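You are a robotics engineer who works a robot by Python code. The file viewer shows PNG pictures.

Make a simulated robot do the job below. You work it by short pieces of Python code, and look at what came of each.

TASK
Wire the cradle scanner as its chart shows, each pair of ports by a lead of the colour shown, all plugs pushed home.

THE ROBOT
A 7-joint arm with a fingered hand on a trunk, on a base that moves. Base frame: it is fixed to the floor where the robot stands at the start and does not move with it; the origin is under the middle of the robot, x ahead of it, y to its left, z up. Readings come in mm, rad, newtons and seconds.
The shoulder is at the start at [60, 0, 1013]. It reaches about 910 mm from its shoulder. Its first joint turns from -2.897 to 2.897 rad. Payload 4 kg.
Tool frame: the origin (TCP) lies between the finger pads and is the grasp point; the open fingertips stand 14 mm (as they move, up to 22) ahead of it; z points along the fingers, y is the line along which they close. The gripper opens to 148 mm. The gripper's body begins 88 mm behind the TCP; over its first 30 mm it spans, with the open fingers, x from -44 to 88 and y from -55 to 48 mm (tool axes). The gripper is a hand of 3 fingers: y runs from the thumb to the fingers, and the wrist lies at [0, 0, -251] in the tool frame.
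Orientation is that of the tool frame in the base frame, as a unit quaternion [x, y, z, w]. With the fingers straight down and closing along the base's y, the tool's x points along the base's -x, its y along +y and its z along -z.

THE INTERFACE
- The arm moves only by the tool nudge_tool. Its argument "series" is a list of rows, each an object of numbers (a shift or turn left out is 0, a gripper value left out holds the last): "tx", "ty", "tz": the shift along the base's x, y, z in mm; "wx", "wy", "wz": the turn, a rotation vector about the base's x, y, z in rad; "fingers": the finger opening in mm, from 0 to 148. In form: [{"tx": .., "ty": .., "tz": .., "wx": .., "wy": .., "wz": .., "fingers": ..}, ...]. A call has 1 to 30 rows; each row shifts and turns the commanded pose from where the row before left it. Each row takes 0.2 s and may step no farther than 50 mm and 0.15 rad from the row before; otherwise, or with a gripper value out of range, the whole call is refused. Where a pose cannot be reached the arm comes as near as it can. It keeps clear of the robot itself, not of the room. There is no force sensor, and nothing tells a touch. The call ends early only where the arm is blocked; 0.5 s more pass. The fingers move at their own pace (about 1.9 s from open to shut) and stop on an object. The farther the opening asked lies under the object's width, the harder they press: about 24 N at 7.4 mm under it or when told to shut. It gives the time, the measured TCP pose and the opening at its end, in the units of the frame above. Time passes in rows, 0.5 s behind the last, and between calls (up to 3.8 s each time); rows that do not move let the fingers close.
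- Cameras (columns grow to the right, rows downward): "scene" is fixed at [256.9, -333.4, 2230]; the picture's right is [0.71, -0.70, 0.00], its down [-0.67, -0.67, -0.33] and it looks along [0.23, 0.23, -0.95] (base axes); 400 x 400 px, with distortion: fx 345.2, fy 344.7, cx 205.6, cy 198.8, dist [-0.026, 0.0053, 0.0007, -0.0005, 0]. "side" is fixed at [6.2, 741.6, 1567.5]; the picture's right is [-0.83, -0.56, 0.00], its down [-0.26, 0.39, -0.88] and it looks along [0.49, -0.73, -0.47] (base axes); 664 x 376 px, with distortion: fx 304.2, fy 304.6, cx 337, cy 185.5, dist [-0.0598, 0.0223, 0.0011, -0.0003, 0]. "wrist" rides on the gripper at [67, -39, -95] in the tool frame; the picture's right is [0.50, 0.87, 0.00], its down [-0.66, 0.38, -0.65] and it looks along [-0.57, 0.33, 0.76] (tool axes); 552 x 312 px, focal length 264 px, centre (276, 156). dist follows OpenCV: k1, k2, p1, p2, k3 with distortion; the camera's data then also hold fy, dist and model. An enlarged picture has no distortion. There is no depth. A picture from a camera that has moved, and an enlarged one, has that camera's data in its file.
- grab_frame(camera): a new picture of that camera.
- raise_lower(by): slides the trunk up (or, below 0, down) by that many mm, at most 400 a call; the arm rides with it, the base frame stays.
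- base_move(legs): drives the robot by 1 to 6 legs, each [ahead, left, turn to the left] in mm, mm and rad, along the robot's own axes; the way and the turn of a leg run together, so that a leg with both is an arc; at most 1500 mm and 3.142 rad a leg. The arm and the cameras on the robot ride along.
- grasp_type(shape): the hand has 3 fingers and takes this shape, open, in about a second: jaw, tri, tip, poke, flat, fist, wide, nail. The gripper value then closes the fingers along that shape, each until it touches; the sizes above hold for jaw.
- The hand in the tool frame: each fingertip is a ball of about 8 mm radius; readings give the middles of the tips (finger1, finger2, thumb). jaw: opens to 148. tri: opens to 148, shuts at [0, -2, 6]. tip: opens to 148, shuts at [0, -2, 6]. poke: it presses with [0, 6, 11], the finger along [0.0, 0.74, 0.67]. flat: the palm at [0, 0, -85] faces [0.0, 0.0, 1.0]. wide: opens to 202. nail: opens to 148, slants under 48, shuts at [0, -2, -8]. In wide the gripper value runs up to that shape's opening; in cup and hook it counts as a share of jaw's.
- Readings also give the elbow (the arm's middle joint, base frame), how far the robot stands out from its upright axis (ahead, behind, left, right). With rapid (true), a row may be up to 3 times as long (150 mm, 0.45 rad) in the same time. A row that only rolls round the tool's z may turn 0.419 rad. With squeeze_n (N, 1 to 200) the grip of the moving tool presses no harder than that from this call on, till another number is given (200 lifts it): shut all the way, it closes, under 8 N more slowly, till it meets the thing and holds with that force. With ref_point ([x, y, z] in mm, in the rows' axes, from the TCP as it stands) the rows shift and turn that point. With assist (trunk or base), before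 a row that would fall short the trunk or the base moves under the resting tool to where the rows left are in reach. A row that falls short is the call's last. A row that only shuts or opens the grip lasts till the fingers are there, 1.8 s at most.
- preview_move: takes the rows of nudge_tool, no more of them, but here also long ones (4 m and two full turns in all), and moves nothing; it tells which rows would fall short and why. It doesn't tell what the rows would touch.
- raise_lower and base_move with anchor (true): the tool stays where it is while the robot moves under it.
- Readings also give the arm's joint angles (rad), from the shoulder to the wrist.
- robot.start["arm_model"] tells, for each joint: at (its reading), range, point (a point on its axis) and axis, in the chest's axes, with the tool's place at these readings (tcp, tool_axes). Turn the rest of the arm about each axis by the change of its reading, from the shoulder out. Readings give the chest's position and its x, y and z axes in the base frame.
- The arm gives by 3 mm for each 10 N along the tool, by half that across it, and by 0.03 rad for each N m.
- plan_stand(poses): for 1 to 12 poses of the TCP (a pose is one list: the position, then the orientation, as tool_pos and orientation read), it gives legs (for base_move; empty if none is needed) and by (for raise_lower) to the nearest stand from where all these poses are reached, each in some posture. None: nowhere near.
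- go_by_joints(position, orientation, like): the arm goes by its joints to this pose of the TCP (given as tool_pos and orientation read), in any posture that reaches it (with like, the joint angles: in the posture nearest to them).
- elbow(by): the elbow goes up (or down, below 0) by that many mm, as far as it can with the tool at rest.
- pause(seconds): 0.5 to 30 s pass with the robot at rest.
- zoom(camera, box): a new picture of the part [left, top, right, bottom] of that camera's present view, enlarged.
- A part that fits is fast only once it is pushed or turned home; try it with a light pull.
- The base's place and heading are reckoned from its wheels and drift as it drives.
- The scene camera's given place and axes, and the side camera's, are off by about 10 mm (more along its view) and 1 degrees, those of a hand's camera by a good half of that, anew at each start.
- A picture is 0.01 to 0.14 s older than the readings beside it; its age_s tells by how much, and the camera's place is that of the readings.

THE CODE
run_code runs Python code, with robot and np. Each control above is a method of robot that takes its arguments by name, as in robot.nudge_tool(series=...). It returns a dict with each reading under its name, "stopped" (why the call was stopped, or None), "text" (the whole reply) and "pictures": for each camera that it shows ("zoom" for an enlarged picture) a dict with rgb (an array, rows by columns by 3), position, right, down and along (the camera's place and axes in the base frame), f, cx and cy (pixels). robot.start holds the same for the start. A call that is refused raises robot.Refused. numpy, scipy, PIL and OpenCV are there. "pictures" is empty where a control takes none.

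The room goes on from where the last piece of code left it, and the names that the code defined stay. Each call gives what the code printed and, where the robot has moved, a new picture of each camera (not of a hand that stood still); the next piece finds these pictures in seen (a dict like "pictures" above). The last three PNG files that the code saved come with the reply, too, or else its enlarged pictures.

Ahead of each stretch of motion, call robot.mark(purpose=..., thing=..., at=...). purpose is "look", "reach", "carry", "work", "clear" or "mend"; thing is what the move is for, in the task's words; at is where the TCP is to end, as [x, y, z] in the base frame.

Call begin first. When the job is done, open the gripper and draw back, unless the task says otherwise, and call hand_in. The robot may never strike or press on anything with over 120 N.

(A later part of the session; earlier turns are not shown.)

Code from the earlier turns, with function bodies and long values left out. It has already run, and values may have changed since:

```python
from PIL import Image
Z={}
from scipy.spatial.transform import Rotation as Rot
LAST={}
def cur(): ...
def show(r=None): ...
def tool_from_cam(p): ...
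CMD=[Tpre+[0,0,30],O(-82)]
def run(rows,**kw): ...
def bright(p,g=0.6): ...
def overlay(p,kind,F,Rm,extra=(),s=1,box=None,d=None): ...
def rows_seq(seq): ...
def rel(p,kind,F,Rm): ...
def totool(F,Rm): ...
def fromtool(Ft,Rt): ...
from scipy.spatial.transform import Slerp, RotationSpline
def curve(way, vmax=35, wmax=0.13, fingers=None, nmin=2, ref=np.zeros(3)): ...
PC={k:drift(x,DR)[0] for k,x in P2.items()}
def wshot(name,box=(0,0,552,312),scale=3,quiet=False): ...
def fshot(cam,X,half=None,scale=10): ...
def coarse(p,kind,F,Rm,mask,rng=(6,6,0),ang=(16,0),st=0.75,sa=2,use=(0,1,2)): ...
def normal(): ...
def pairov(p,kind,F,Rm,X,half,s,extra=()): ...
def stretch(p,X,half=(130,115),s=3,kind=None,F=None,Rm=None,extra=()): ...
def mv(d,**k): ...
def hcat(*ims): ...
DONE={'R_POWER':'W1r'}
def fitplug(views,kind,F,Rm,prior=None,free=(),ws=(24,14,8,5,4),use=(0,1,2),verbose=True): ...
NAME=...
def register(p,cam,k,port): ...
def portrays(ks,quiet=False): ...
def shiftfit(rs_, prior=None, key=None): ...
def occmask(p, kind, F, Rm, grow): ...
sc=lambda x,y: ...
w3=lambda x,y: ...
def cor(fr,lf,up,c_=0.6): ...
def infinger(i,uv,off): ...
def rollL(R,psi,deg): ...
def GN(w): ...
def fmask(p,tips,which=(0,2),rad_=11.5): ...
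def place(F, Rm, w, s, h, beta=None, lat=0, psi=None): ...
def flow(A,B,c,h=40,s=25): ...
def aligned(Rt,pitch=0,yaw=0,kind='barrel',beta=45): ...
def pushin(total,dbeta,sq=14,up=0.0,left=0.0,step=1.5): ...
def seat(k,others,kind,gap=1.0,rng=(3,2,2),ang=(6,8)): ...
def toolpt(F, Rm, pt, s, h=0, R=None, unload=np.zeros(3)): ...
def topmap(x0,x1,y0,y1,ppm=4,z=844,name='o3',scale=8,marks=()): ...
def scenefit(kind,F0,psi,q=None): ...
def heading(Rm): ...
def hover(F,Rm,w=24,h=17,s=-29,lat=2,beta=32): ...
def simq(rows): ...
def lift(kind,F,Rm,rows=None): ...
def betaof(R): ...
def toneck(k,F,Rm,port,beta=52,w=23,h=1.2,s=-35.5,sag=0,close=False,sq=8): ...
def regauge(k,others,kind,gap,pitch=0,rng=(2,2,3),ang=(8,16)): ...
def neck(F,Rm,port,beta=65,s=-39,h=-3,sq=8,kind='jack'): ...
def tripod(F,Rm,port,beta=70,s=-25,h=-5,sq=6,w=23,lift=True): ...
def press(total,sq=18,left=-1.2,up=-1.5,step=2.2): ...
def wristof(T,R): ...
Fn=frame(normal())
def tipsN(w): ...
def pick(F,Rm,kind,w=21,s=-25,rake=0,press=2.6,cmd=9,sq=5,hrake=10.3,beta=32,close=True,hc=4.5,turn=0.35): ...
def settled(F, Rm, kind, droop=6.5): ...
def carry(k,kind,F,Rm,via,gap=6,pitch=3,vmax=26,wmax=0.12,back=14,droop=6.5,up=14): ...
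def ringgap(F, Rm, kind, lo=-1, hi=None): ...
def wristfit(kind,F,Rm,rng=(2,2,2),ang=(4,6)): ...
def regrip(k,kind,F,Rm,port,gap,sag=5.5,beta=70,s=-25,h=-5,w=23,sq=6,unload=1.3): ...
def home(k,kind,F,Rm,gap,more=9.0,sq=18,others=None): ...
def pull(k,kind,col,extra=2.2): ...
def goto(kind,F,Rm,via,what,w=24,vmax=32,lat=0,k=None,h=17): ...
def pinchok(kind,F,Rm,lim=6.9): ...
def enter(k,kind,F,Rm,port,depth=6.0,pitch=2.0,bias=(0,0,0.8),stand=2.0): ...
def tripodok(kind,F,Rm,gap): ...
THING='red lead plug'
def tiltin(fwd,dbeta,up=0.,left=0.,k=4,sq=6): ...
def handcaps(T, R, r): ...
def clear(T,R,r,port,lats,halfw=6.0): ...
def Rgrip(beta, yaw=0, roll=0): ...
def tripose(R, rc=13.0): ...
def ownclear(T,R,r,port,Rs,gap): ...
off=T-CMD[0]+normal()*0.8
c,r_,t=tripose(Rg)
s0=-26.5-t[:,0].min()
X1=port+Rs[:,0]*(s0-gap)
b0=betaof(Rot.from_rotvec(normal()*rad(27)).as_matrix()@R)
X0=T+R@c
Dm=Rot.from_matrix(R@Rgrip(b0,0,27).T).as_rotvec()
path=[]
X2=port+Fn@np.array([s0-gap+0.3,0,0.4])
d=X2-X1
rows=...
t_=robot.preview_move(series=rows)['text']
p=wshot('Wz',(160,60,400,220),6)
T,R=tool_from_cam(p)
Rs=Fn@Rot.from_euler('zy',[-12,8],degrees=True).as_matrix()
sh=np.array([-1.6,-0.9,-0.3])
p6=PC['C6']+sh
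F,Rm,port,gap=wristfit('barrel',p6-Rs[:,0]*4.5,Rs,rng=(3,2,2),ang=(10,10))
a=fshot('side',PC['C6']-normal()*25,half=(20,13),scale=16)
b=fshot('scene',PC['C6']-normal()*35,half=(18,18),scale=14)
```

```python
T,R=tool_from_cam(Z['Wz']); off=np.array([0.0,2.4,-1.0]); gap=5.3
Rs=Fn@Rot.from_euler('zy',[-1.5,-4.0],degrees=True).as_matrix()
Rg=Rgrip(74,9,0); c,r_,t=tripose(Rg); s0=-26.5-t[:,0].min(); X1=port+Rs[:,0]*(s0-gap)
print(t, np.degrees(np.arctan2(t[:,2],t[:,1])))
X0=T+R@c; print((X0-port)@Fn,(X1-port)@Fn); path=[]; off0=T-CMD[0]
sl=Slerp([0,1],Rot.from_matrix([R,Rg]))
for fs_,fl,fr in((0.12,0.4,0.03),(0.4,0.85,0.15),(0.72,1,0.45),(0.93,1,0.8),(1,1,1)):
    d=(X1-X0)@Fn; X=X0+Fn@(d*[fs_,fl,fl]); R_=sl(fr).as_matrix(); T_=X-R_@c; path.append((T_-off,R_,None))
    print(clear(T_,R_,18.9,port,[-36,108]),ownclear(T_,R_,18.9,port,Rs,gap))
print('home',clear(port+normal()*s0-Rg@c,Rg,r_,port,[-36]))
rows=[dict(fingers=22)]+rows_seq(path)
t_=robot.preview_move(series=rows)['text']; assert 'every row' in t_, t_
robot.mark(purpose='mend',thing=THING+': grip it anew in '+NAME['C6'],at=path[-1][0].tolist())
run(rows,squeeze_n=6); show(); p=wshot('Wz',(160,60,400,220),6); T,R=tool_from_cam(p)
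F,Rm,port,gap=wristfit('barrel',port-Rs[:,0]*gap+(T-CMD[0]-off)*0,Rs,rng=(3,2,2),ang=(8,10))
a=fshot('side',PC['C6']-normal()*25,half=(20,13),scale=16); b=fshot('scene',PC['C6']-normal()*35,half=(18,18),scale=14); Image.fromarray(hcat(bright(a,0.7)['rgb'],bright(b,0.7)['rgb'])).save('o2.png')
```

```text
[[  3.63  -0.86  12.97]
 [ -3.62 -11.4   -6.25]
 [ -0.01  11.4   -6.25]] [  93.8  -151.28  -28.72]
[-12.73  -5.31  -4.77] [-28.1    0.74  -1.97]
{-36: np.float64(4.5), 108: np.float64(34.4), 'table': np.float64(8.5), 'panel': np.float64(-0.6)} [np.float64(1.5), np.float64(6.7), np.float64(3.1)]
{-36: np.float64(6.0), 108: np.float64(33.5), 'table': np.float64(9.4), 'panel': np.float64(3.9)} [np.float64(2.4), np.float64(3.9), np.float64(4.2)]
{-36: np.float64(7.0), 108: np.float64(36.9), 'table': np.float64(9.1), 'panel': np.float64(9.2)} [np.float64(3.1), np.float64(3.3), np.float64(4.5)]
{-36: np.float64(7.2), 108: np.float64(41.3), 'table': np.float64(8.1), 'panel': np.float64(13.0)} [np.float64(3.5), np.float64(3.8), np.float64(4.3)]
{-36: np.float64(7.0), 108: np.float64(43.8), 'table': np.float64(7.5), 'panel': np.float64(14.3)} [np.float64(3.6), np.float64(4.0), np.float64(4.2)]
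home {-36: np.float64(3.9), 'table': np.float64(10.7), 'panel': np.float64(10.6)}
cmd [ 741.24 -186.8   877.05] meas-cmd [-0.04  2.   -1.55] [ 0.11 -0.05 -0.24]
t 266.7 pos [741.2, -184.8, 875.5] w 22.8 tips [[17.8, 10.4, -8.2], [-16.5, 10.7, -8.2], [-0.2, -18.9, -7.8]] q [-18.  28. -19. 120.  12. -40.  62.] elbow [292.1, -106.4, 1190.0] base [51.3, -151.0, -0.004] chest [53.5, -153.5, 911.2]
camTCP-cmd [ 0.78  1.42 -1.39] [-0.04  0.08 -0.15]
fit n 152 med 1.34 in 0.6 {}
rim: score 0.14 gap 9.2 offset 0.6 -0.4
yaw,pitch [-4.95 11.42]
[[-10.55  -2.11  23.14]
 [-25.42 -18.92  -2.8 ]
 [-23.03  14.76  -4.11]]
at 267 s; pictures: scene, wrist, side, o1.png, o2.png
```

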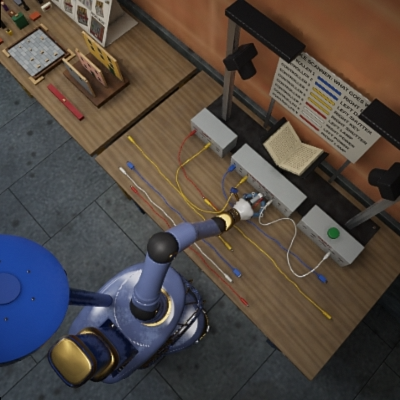

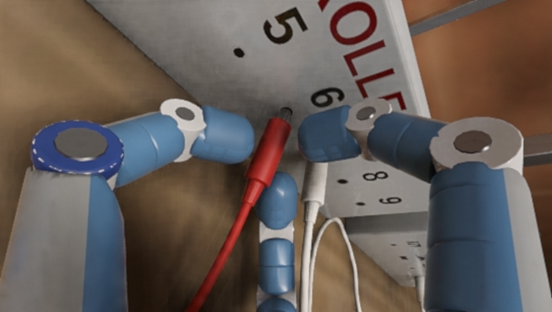

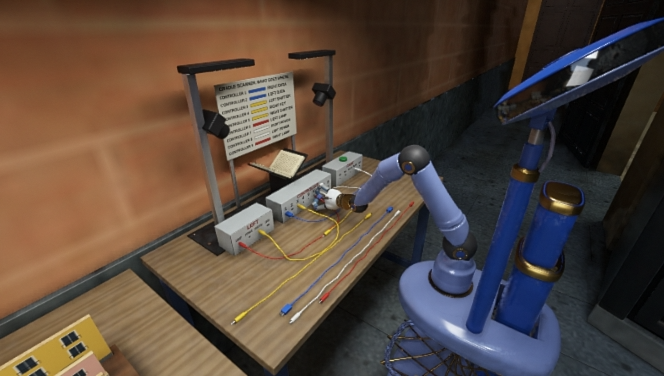

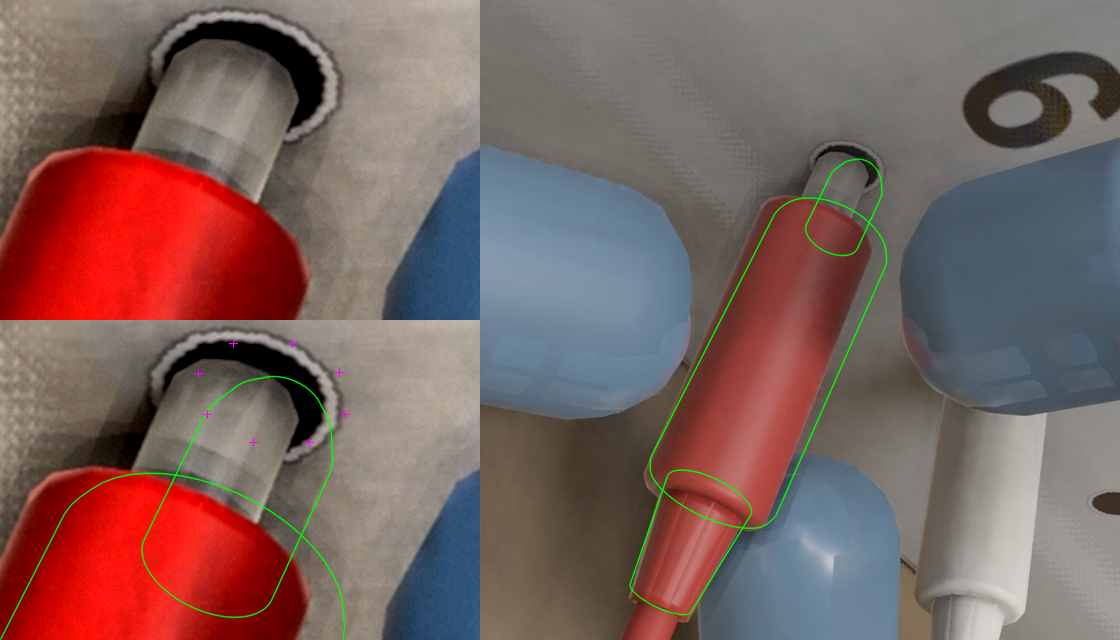

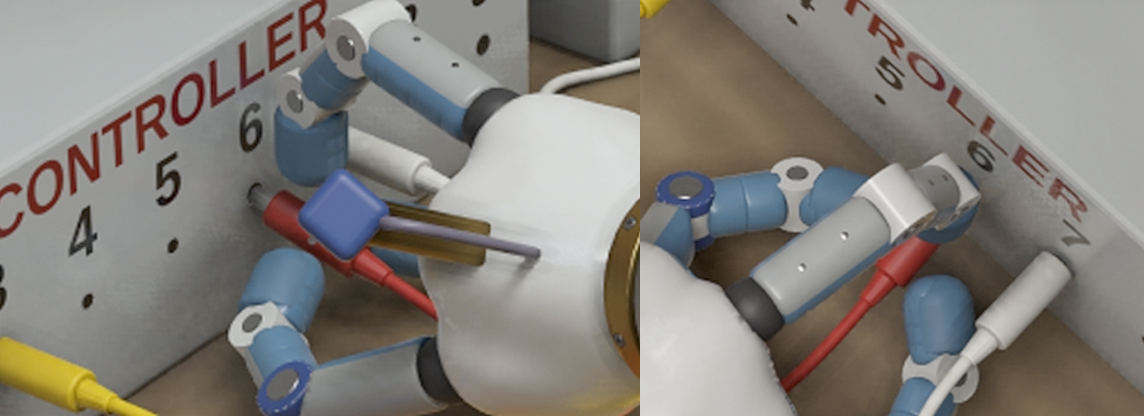

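```python
p=wshot('Wz',(160,60,400,220),6); T,R=tool_from_cam(p); m=fmask(p,LAST['fingertips'])
rs_=portrays(['C5','C8','C9']); sh,_=shiftfit(rs_,prior=(np.array([-1.,0,0.]),2.),key='C6'); p6=PC['C6']+sh; print(sh)
best=None
for yw in(-9,-4):
  for pt in(12,18):
    Rs=Fn@Rot.from_euler('zy',[yw,-pt],degrees=True).as_matrix()
    F_,R_=coarse(p,'barrel',p6-Rs[:,0]*7.8,Rs,m,(2,2,2),(3,3),use=(0,2))
    F_,R_=fitplug([(p,m,1)],'barrel',F_,R_,prior=lambda F,R:np.r_[((F+R[:,0]*7.8-p6)@Fn)[1:]*0.7,R[2,1]*5],ws=(12,8,5,4),use=(0,2))
    print((F_+R_[:,0]*9-p6)@Fn,np.degrees(R_[:,0]@Fn)[1:])
F,Rm=F_,R_; r_l=rel(p,'barrel',F,Rm); print(r_l)
Image.fromarray(overlay(p,'barrel',F,Rm,extra=[[p6]],box=(300,100,1100,900),s=0.8)).save('o1.png')
tipoff=(F+Rm[:,0]*9-p6)@Fn
ok=abs(tipoff[0])<4 and np.abs(tipoff[1:]).max()<2.5 and 5<np.degrees(Rm[:,0]@Fn)[2]<26
if ok:
    d=Rm@np.array([0,-r_l[1:,1].mean(),min(0,-5.0-r_l[1:,2].mean())]); d[2]=max(d[2],-5); print('shift',d)
    rows=[dict(tx=float(d[0]*f),ty=float(d[1]*f),tz=float(d[2]*f)) for f in(0.6,0.4)]+[dict(fingers=0)]
    run(rows,squeeze_n=5); show(); p=wshot('Wz',(160,60,400,220),6)
    Rs=Fn@Rot.from_euler('zy',[-3,-9],degrees=True).as_matrix()
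    F,Rm,port,gap=wristfit('barrel',p6-Rs[:,0]*8,Rs,rng=(3,3,3),ang=(8,10))
    a=fshot('side',PC['C6']-normal()*25,half=(20,13),scale=16); b=fshot('scene',PC['C6']-normal()*35,half=(18,18),scale=14); Image.fromarray(hcat(bright(a,0.7)['rgb'],bright(b,0.7)['rgb'])).save('o2.png')
```

```text
camTCP-cmd [ 0.78  1.42 -1.39] [-0.04  0.08 -0.15]
   C5 q 1.0 grow 0.03 on z [-3.62  0.69  0.  ] 
   C8 q 1.0 grow 0.01 on z [-2.14  2.44  0.  ] 
   C9 q 1.0 grow -0.01 on z [-1.62  2.03  0.  ] 
[-0.72 -0.58 -1.57]
fit n 148 med 0.46 in 0.93 {}
[ 2.16 -0.24 -0.53] [ 2.21 14.75]
fit n 141 med 1.18 in 0.59 {}
[ 2.37 -1.71  0.58] [-0.99 20.72]
fit n 148 med 0.41 in 0.93 {}
[ 2.12 -0.12 -0.45] [ 2.37 14.85]
fit n 146 med 0.39 in 0.86 {}
[ 2.33 -0.46 -0.71] [ 1.72 14.29]
[[ -9.94  -1.09  25.32]
 [-28.   -16.66   0.67]
 [-21.81  16.48  -1.76]]
shift [ 1.11  0.17 -4.31]
cmd [ 742.35 -186.64  872.74] meas-cmd [-1.15  1.54 -1.74] [ 0.14 -0.04  0.09]
t 268.4 pos [741.2, -185.1, 871.0] w 10.3 tips [[11.8, 6.7, -7.9], [-10.7, 6.3, -8.3], [0.2, -13.0, -7.8]] q [-18.  28. -19. 120.  12. -40.  62.] elbow [300.7, -107.6, 1190.1] base [51.2, -151.0, -0.004] chest [53.2, -153.5, 911.3]
camTCP-cmd [0.11 1.02 1.14] [ 0.07  0.02 -0.03]
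fit n 106 med 0.35 in 0.91 {}
rim: score 0.49 gap 8.0 offset -0.4 0.4
yaw,pitch [-1.15 13.96]
[[-13.24  -2.22  14.65]
 [-24.86 -12.21  -1.84]
 [-21.6    9.69  -2.98]]
at 268 s; pictures: scene, wrist, side, o1.png, o2.png
```

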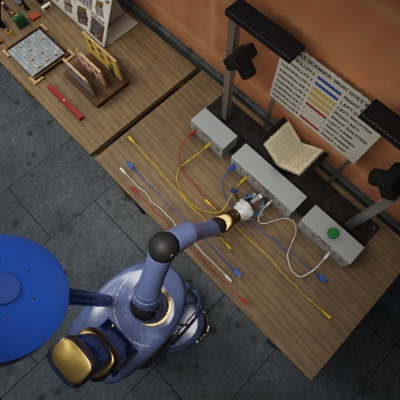

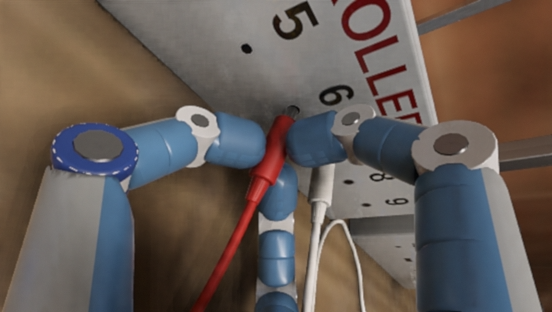

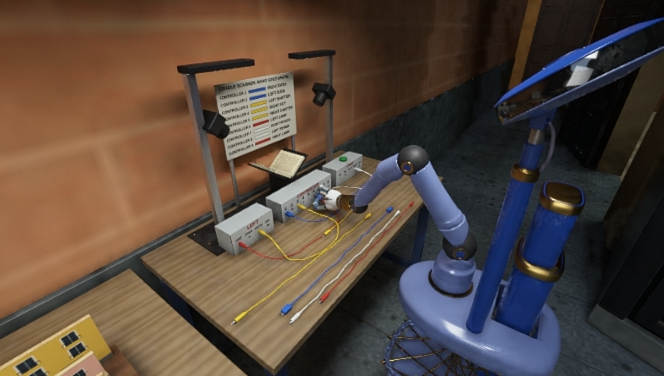

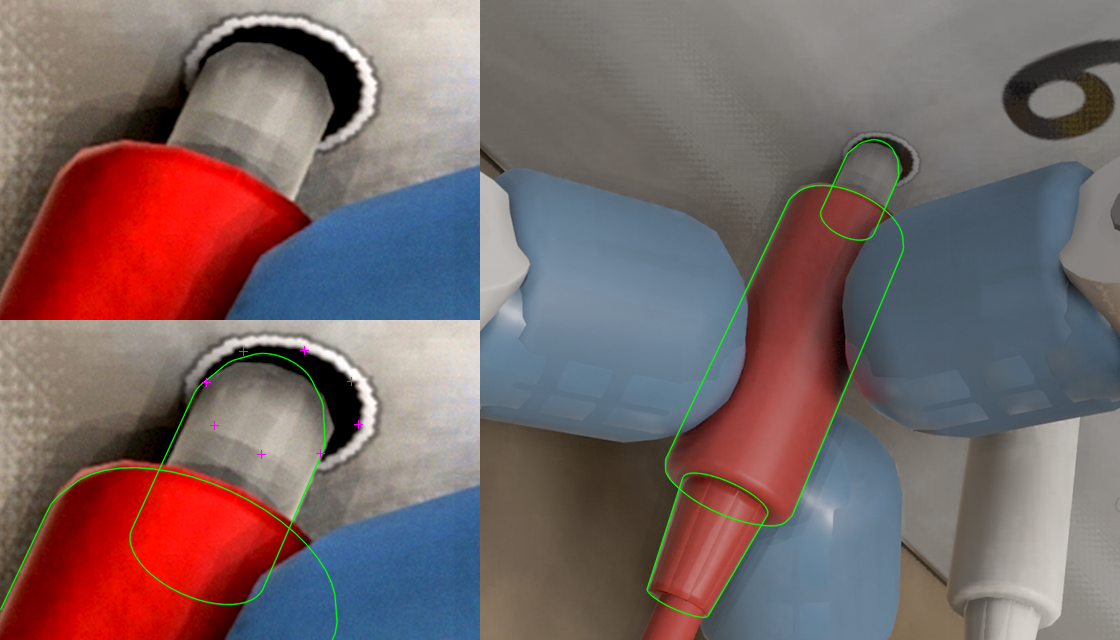

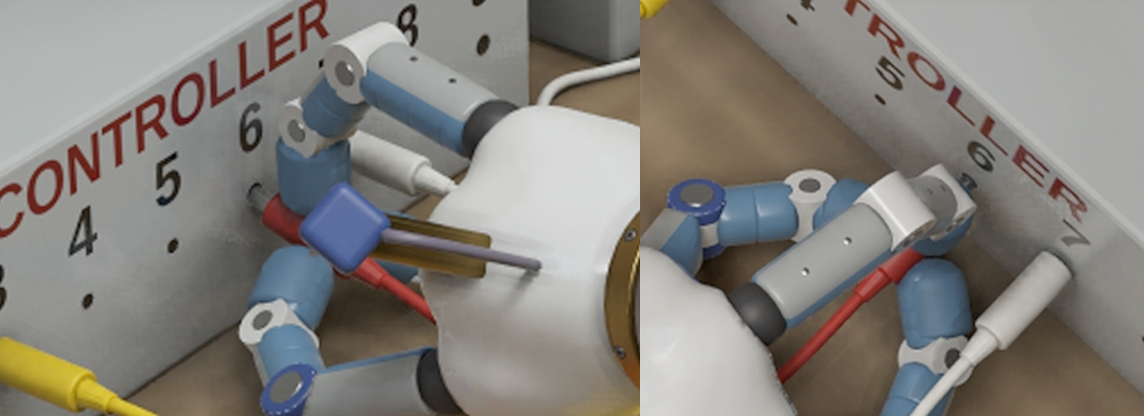

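```python
robot.mark(purpose='work',thing=THING+': press it home in '+NAME['C6'],at=(CMD[0]+[14,-2,6]).tolist())
run([mv((0.9,-0.4,1.1)),mv((0.6,-0.3,2.2)),mv((0.6,-0.2,2.2)),mv((0.7,0,1.7))]); show(); p=wshot('Wz',(160,60,400,220),6)
Rs=Fn@Rot.from_euler('zy',[0,-2],degrees=True).as_matrix(); T,R=tool_from_cam(p)
F,Rm,port,gap=wristfit('barrel',T+R@c+Fn@[22,0,0],Rs,rng=(3,3,3),ang=(6,8))
a=fshot('side',PC['C6']-normal()*25,half=(20,13),scale=16); b=fshot('scene',PC['C6']-normal()*35,half=(18,18),scale=14); Image.fromarray(hcat(bright(a,0.7)['rgb'],bright(b,0.7)['rgb'])).save('o2.png')
```

```text
cmd [ 745.14 -187.58  879.94] meas-cmd [-1.84  3.18 -1.34] [ 0.04  0.22 -0.21]
t 269.5 pos [743.3, -184.4, 878.6] w 9.4 tips [[10.0, 5.9, -8.8], [-9.9, 7.4, -8.3], [0.2, -13.0, -7.8]] q [-18.  27. -19. 120.  12. -39.  62.] elbow [295.2, -109.4, 1194.1] base [51.2, -151.0, -0.004] chest [53.2, -153.4, 911.2]
camTCP-cmd [-2.77  2.81 -0.92] [ 0.11  0.19 -0.03]
fit n 98 med 0.44 in 0.86 {}
rim: score 0.46 gap 6.3 offset -0.2 0.4
yaw,pitch [-0.39  1.13]
[[-17.36  -1.65  14.11]
 [-23.44 -12.13  -1.75]
 [-19.98  10.32  -3.32]]
at 270 s; pictures: scene, wrist, side, o1.png, o2.png
```

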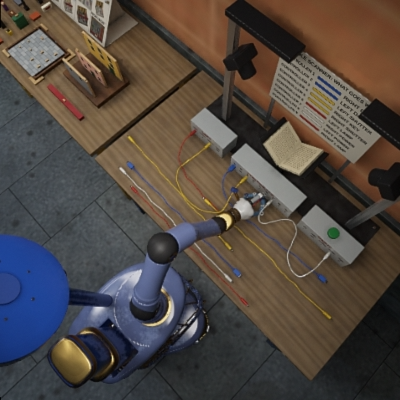

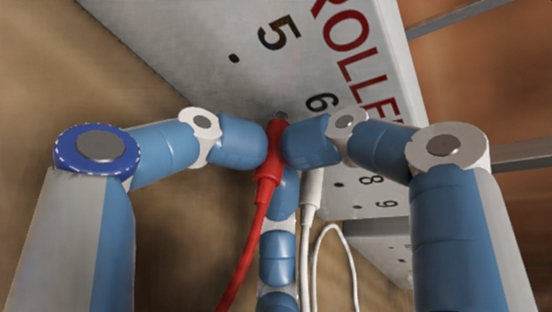

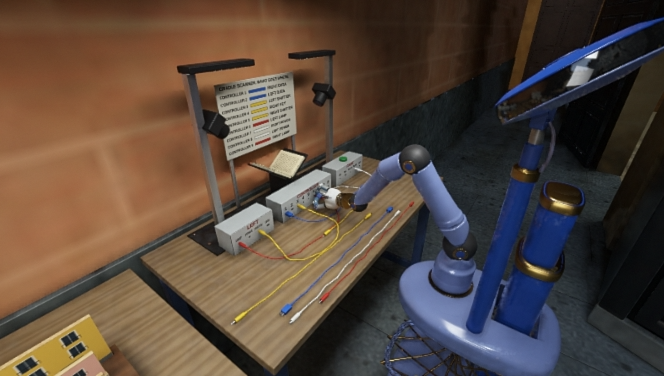

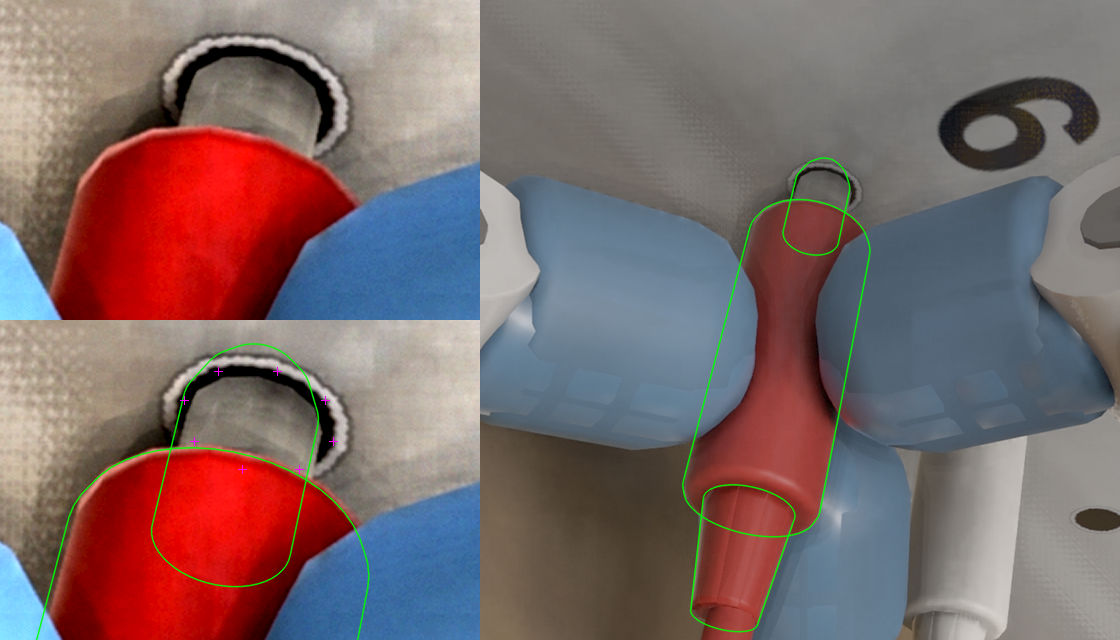

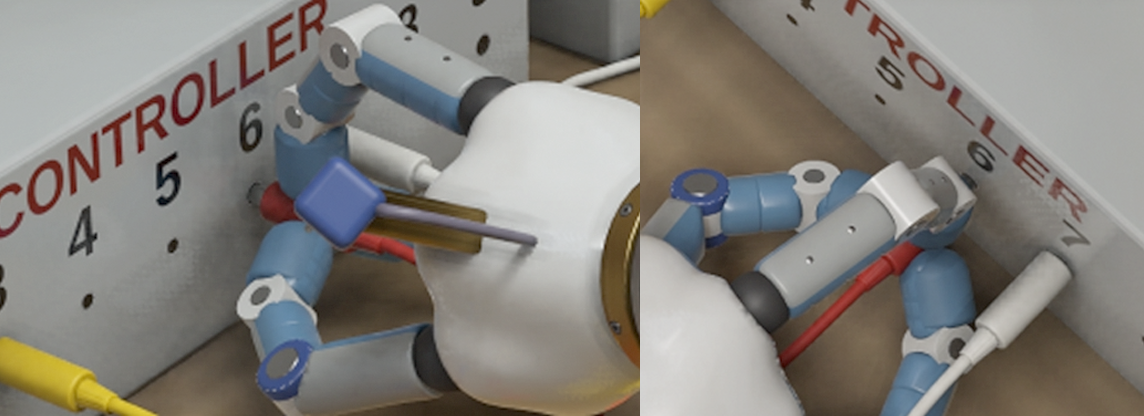

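```python
press(gap+8,sq=18,left=-1.0,up=-1.0,step=2.3)
p=wshot('Wz',(160,60,400,220),6); T,R=tool_from_cam(p)
F,Rm,port,gap=wristfit('barrel',T+R@c+Fn@[20,0,0],Fn.copy(),rng=(4,3,3),ang=(6,8))
print('face to port',(F-p6)@Fn)
a=fshot('side',PC['C6']-normal()*25,half=(20,13),scale=16); b=fshot('scene',PC['C6']-normal()*35,half=(18,18),scale=14); Image.fromarray(hcat(bright(a,0.7)['rgb'],bright(b,0.7)['rgb'])).save('o2.png')
```

```text
cmd [ 759.42 -188.81  878.94] meas-cmd [-7.82  3.51 -0.24] [ 0.05 -0.05  0.02]
t 271.4 pos [751.6, -185.3, 878.7] w 10.8 tips [[9.5, 6.0, -9.2], [-8.3, 6.8, -9.3], [-0.4, -12.9, -8.4]] q [-17.  29. -19. 118.  12. -38.  62.] elbow [303.7, -109.6, 1187.7] base [51.1, -151.0, -0.004] chest [52.4, -153.7, 911.0]
camTCP-cmd [-8.25  3.79  0.42] [ 0.15 -0.15  0.05]
fit n 97 med 0.49 in 0.92 {}
rim: score 0.14 gap 2.1 offset 0.4 0.0
yaw,pitch [-1.13 -0.2 ]
[[-16.66  -1.81  13.85]
 [-22.08 -10.7   -0.61]
 [-19.17  10.12  -3.68]]
face to port [-0.12 -0.17  0.12]
at 271 s; pictures: scene, wrist, side, o1.png, o2.png
```

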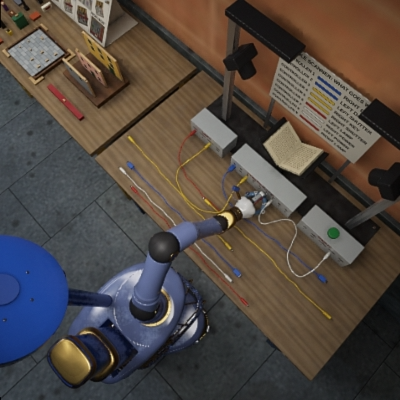

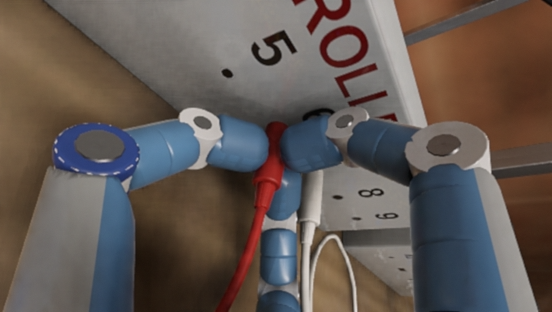

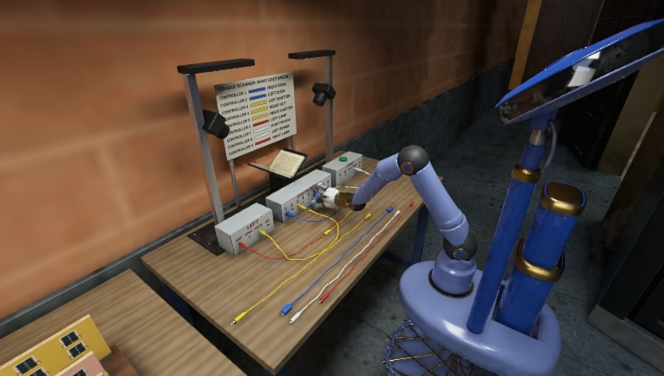

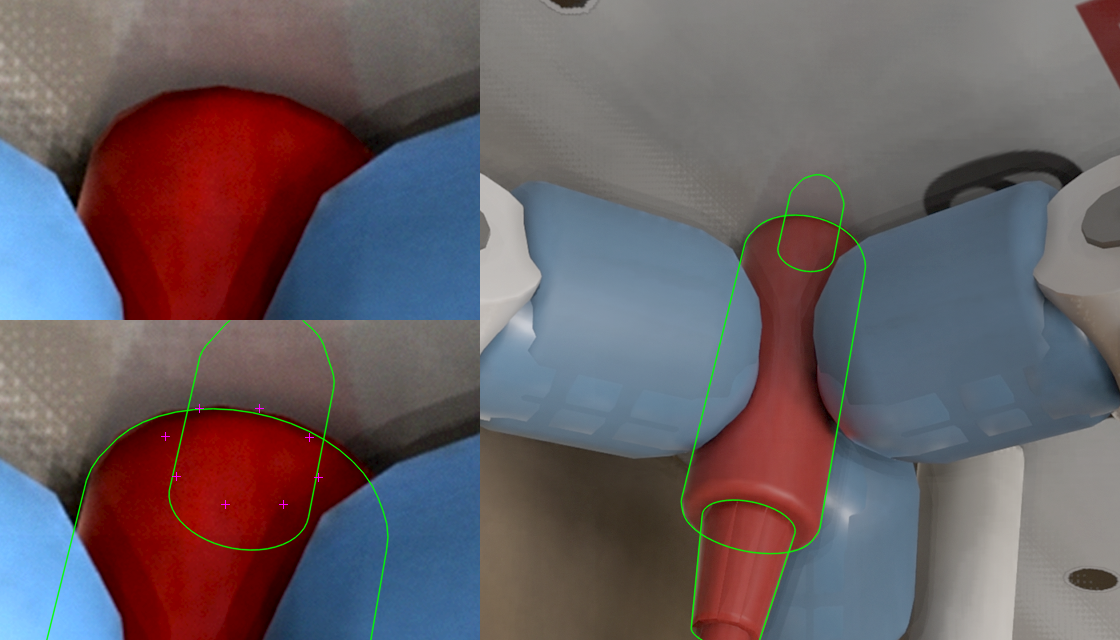

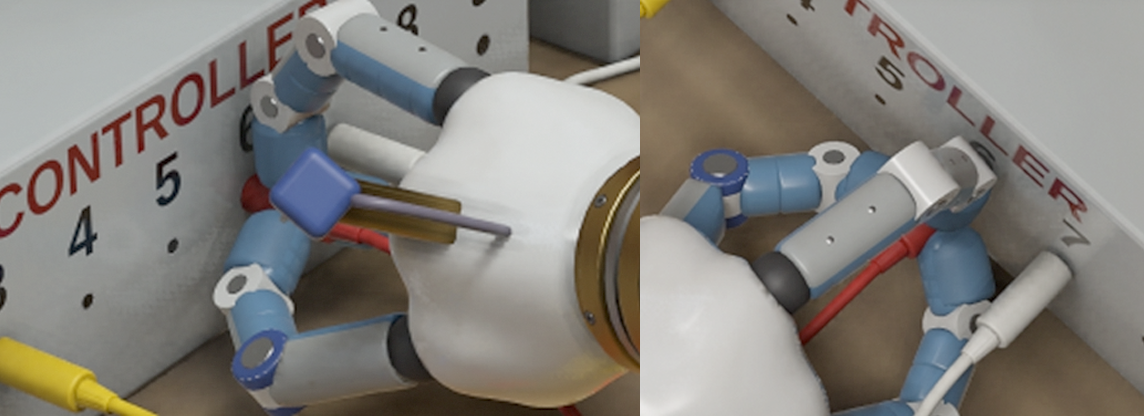

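```python
def pull2(k,kind,F,Rm,free=(0,2.0,-1.0),extra=2.4,ref=None):
    lag=((tool_from_cam(Z['Wz'])[0]+cur()[0])/2-CMD[0])@Fn-np.array(free); d=np.array([lag[0]-extra,lag[1],lag[2]]); Ft,Rt=totool(F,Rm); A=Z['Wz']
    X=PC[k]-normal()*15; a0=fshot('side',X,half=(14,9),scale=14); b0=fshot('scene',X,half=(11,11),scale=12)
    robot.mark(purpose='work',thing='light pull on the '+THING+' in '+NAME[k],at=(CMD[0]+Fn@d).tolist())
    run([mv(d*f) for f in(0.35,0.4,0.25)]); show(); p=wshot('Wz',(160,60,400,220),6)
    a1=fshot('side',X,half=(14,9),scale=14); b1=fshot('scene',X,half=(11,11),scale=12)
    F1,R1=fromtool(Ft,Rt)
    Image.fromarray(np.vstack([hcat(bright(a,0.7)['rgb'],bright(b,0.7)['rgb'],stretch(w,f_,(100,65),2)) for a,b,w,f_ in((a0,b0,A,F),(a1,b1,p,F1))])).save('o2.png')
    return F1,R1
F,Rm=pull2('C6','barrel',F,Rm)
```

```text
cmd [ 748.95 -187.12  880.03] meas-cmd [1.35 2.62 0.07] [ 0.02 -0.09 -0.13]
t 272.4 pos [750.3, -184.5, 880.1] w 9.1 tips [[9.6, 4.5, -8.3], [-8.3, 6.8, -9.3], [-0.4, -12.9, -8.4]] q [-17.  28. -19. 118.  12. -39.  62.] elbow [299.5, -109.0, 1191.6] base [51.5, -151.1, -0.004] chest [52.2, -153.6, 910.1]
camTCP-cmd [1.02 3.11 1.69] [ 0.08 -0.03 -0.21]
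at 272 s; pictures: scene, wrist, side, o2.png
```

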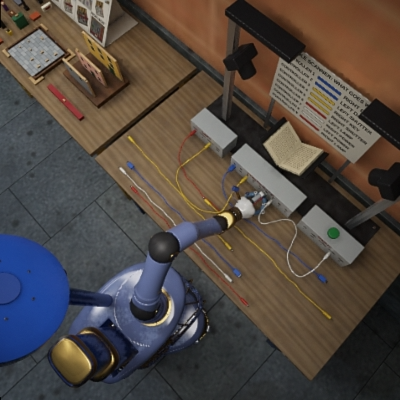

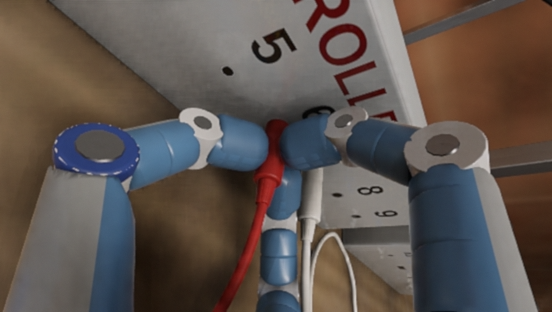

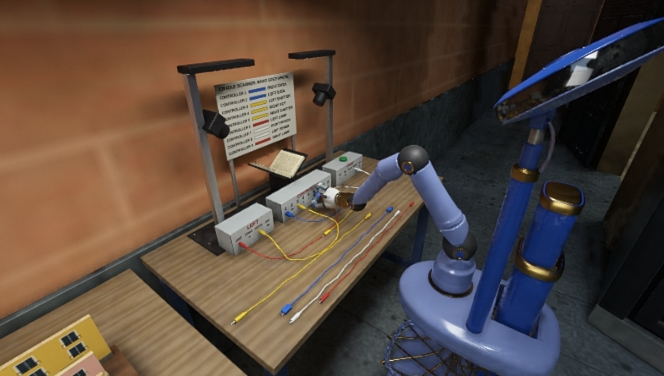

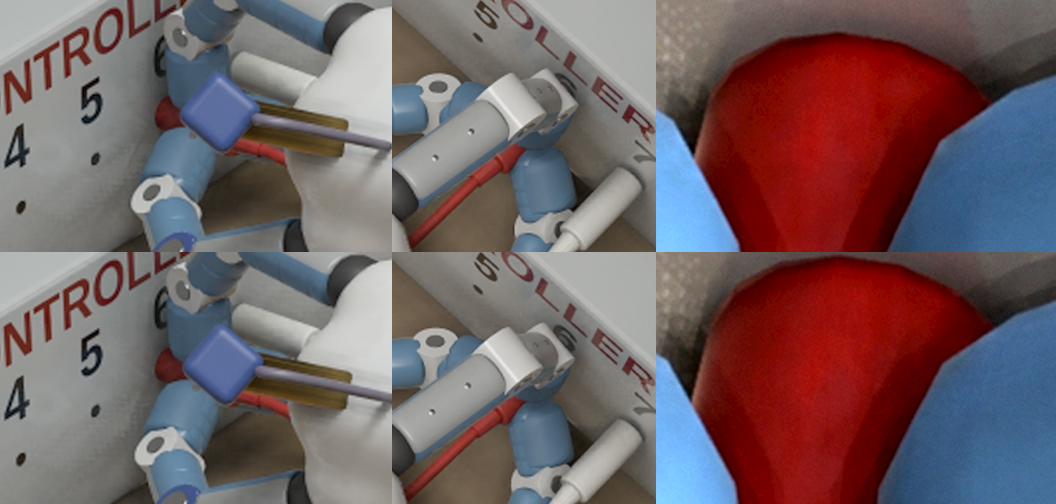

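```python
DONE['C6']='R1r' if isinstance(DONE,dict) else None
print(DONE)
b=fshot('scene',PC['C6']+[-70,-20,-10],half=(30,30),scale=12)
c7=fshot('scene',PC['C7']+[-10,0,0],half=(7,7),scale=26); rp=fshot('scene',PC['R_POWER']+[-10,0,0],half=(7,7),scale=26)
Image.fromarray(hcat(bright(b,0.7)['rgb'],np.vstack([bright(c7,0.7)['rgb'],bright(rp,0.7)['rgb']]))).save('o2.png')
p=wshot('Wf',(240,140,380,312),5); Image.fromarray(bright(p,0.7)['rgb']).save('o1.png')
```

```text
{'R_POWER': 'W1r', 'C1': 'B1l', 'C7': 'W1l', 'C3': 'Y1r', 'L_LAMP': 'R1l', 'L_SHUT': 'Y1l', 'C6': 'R1r'}
camTCP-cmd [1.02 3.11 1.69] [ 0.08 -0.03 -0.21]
at 272 s; pictures: o2.png, o1.png
```

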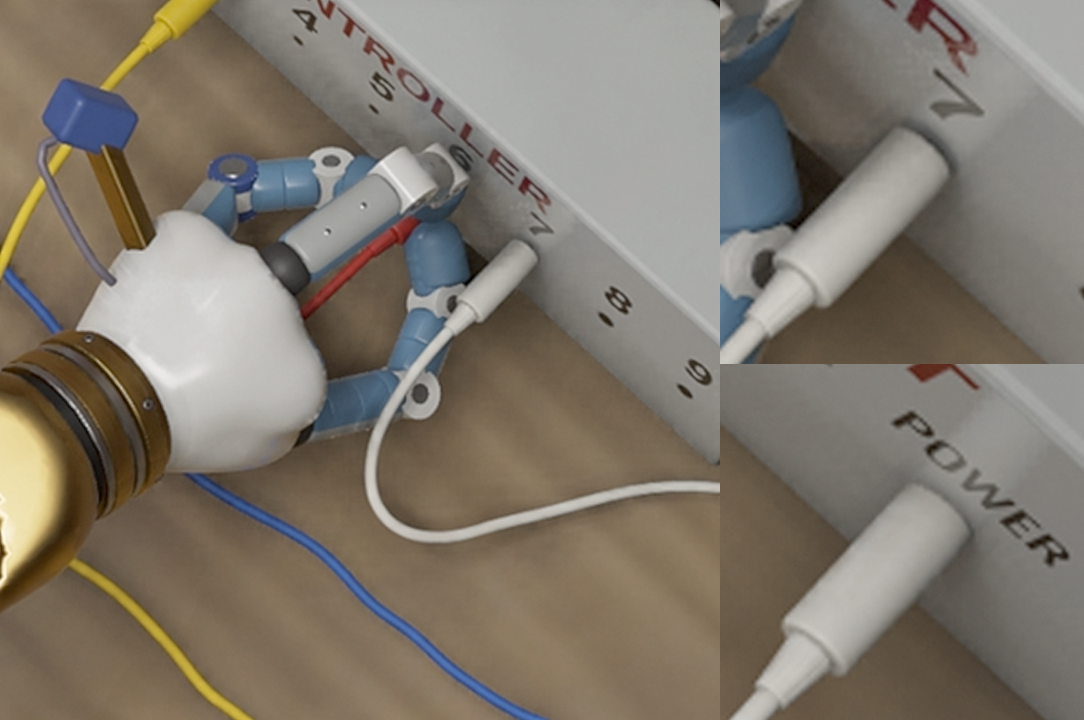

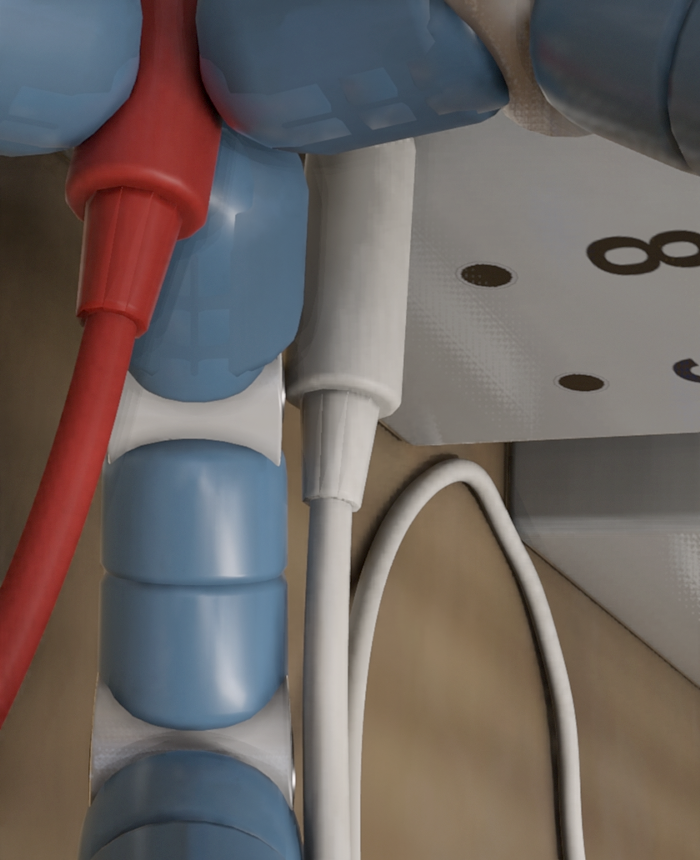

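```python
def seatview(k,kind,cam='scene',half=(60,60),s=3,port=None,fit=True,gap=0):
    port=PC[k] if port is None else port
    q=register(fshot(cam,port-normal()*18),cam,k,port); F_,R_=port-normal()*gap,Fn.copy()
    if fit:
        m=occmask(q,kind,F_,R_,0.5)
        F_,R_=fitplug([(q,m,0.4)],kind,F_,R_,prior=lambda F,R:np.r_[((F-port)@Fn)[1:]*3,np.degrees(Rot.from_matrix(Fn.T@R).as_rotvec())*[0.5,0.6,0.15]],ws=(10,7,5,4),use=(0,2))
        print(k,cam,'face',(F_-port)@Fn,'yaw,pitch',np.degrees(R_[:,0]@Fn)[1:])
    return pairov(q,kind,F_,R_,port-normal()*18,half,s,[[port]])
Image.fromarray(hcat(seatview('C7','barrel'),seatview('R_POWER','barrel'),seatview('L_LAMP','barrel'),seatview('C3','jack'))).save('o2.png')
```

```text
fit n 76 med 0.02 in 1.0 {}
C7 scene face [-1.1  -0.09 -0.02] yaw,pitch [ 1.61 -1.05]
fit n 79 med 0.48 in 1.0 {}
R_POWER scene face [ 0.37  0.17 -0.05] yaw,pitch [-0.68 -1.59]
fit n 73 med 0.03 in 1.0 {}
L_LAMP scene face [ 0.5  -0.19 -0.08] yaw,pitch [-0.35 -0.28]
fit n 77 med 0.08 in 1.0 {}
C3 scene face [ 0.34 -0.16 -0.05] yaw,pitch [ 0.04 -0.43]
at 272 s; pictures: o2.png
```

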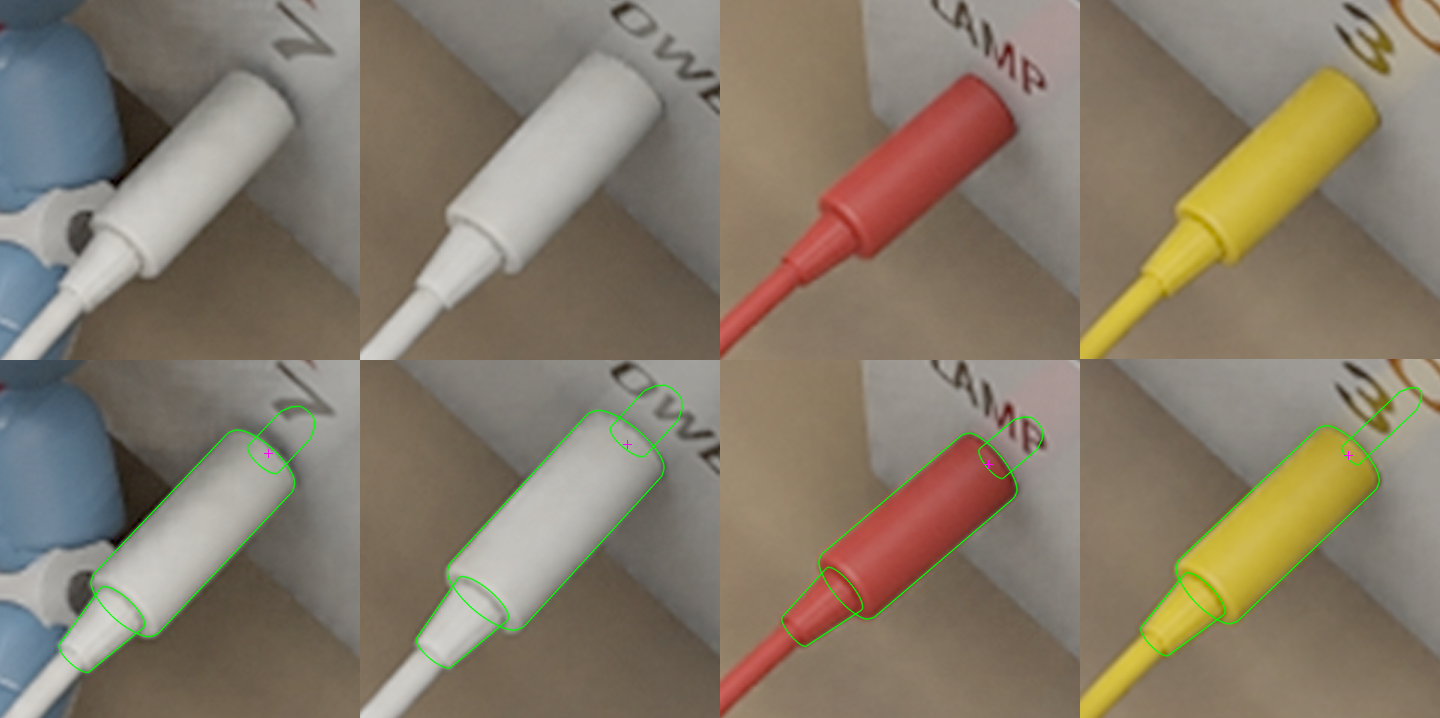

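```python
def gpose(port,s,lat,h,beta,yaw,off=(0,2.2,-1.0)):
    # commanded pose with the tripod's middle at (s,lat,h) from the port
    Rg=Rgrip(beta,yaw,0); c,r_,t=tripose(Rg); return port+Fn@np.array([s,lat,h],float)-Rg@c-np.array(off),Rg
p6=PC['C6']+np.array([-0.7,-0.6,-1.0]); p7=PC['C7']+np.array([-0.7,-0.6,-1.0])
c0=tripose(Rgrip(74,9))[0]; print((CMD[0]+CMD[1]@c0+[0,2.2,-1]-p6)@Fn)
way=[gpose(p6,-31,0,2,73,13),gpose(p6,-39,5,16,70,18),gpose(p6,-44,8,36,68,17),gpose(p7,-46,10,44,68,0),gpose(p7,-42,0,33,70,-13)]
rows=curve(way,vmax=16,wmax=0.12,fingers=24)
T_,R_=CMD[0].copy(),CMD[1].copy()
for r in rows:
    T_=T_+[r['tx'],r['ty'],r['tz']]; R_=Rot.from_rotvec([r['wx'],r['wy'],r['wz']]).as_matrix()@R_
    print(clear(T_+[0,2.2,-1],R_,19.9,p6,[0,-36,108]))
t_=robot.preview_move(series=rows)['text']; print(t_); print(simq(rows)[[3,6,-1]].round(0))
```

```text
[-20.82  -0.49   1.85]
{0: np.float64(4.2), -36: np.float64(4.1), 108: np.float64(40.7), 'table': np.float64(10.8), 'panel': np.float64(14.4)}
{0: np.float64(3.2), -36: np.float64(9.7), 108: np.float64(35.4), 'table': np.float64(21.6), 'panel': np.float64(22.2)}
{0: np.float64(11.9), -36: np.float64(19.5), 108: np.float64(35.6), 'table': np.float64(38.9), 'panel': np.float64(26.3)}
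{0: np.float64(21.5), -36: np.float64(26.0), 108: np.float64(42.9), 'table': np.float64(50.4), 'panel': np.float64(29.3)}
{0: np.float64(24.2), -36: np.float64(23.7), 108: np.float64(60.5), 'table': np.float64(54.7), 'panel': np.float64(30.7)}
{0: np.float64(23.2), -36: np.float64(25.1), 108: np.float64(80.2), 'table': np.float64(57.1), 'panel': np.float64(31.5)}
{0: np.float64(23.3), -36: np.float64(25.7), 108: np.float64(92.6), 'table': np.float64(55.8), 'panel': np.float64(31.0)}
{0: np.float64(19.8), -36: np.float64(21.4), 108: 99, 'table': np.float64(49.1), 'panel': np.float64(28.4)}
{0: np.float64(17.4), -36: np.float64(17.6), 108: 99, 'table': np.float64(44.5), 'panel': np.float64(27.0)}
every row is in reach
fingertips at the last pose, as now bent (base frame): [[722.0, -216.0, 923.0], [719.0, -228.0, 909.0], [714.0, -207.0, 907.0]]
[[-29.  20. -27. 118.  36. -25.  43.]
 [  7.  17.  -4. 119. -29. -28.  82.]
 [ 17.  21.   0. 116. -50. -36.  93.]]
at 272 s; pictures: scene, wrist, side
```

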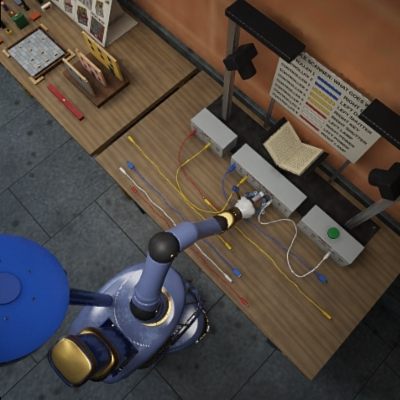

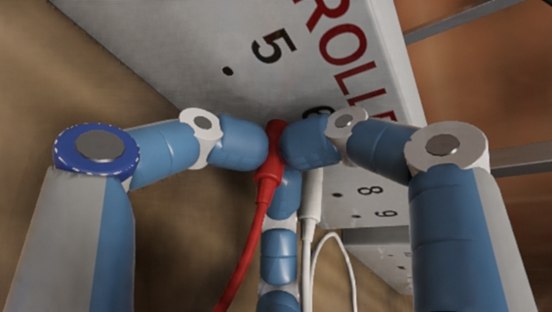

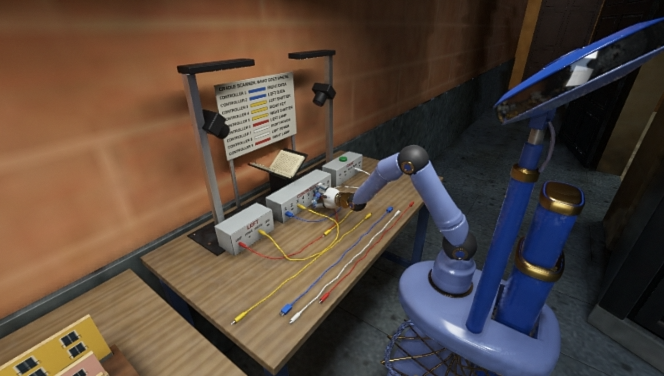

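```python
robot.mark(purpose='clear',thing=THING,at=way[1][0].tolist()); run([dict(fingers=24)])
THING='white lead plug'
robot.mark(purpose='mend',thing=THING+': press it home again in '+NAME['C7'],at=way[-1][0].tolist())
run(curve(way,vmax=14,wmax=0.1,fingers=24)); show(); p=wshot('Wz',(160,60,400,220),6)
b=fshot('scene',PC['C7']+[-70,0,-10],half=(30,30),scale=12); a=fshot('side',PC['C7']+[-50,0,0],half=(26,22),scale=16)
Image.fromarray(hcat(bright(b,0.7)['rgb'],bright(a,0.7)['rgb'])).save('o2.png')
```

```text
cmd [ 748.95 -187.12  880.03] meas-cmd [ 1.45  3.32 -0.33] [ 0.12  0.08 -0.11]
cmd [ 727.   -218.52  910.67] meas-cmd [ 0.2   4.42 -1.97] [-0.07 -0.14 -0.18]
t 275.9 pos [727.2, -214.1, 908.7] w 24.8 tips [[16.6, 10.2, -8.0], [-16.2, 10.3, -8.1], [-0.1, -20.2, -7.9]] q [ 16.  21.  -0. 117. -48. -36.  92.] elbow [260.6, -194.7, 1212.9] base [51.2, -151.0, -0.004] chest [51.9, -153.6, 910.1]
camTCP-cmd [ 0.34  2.94 -0.56] [-0.15 -0.15 -0.31]
at 276 s; pictures: scene, wrist, side, o2.png
```

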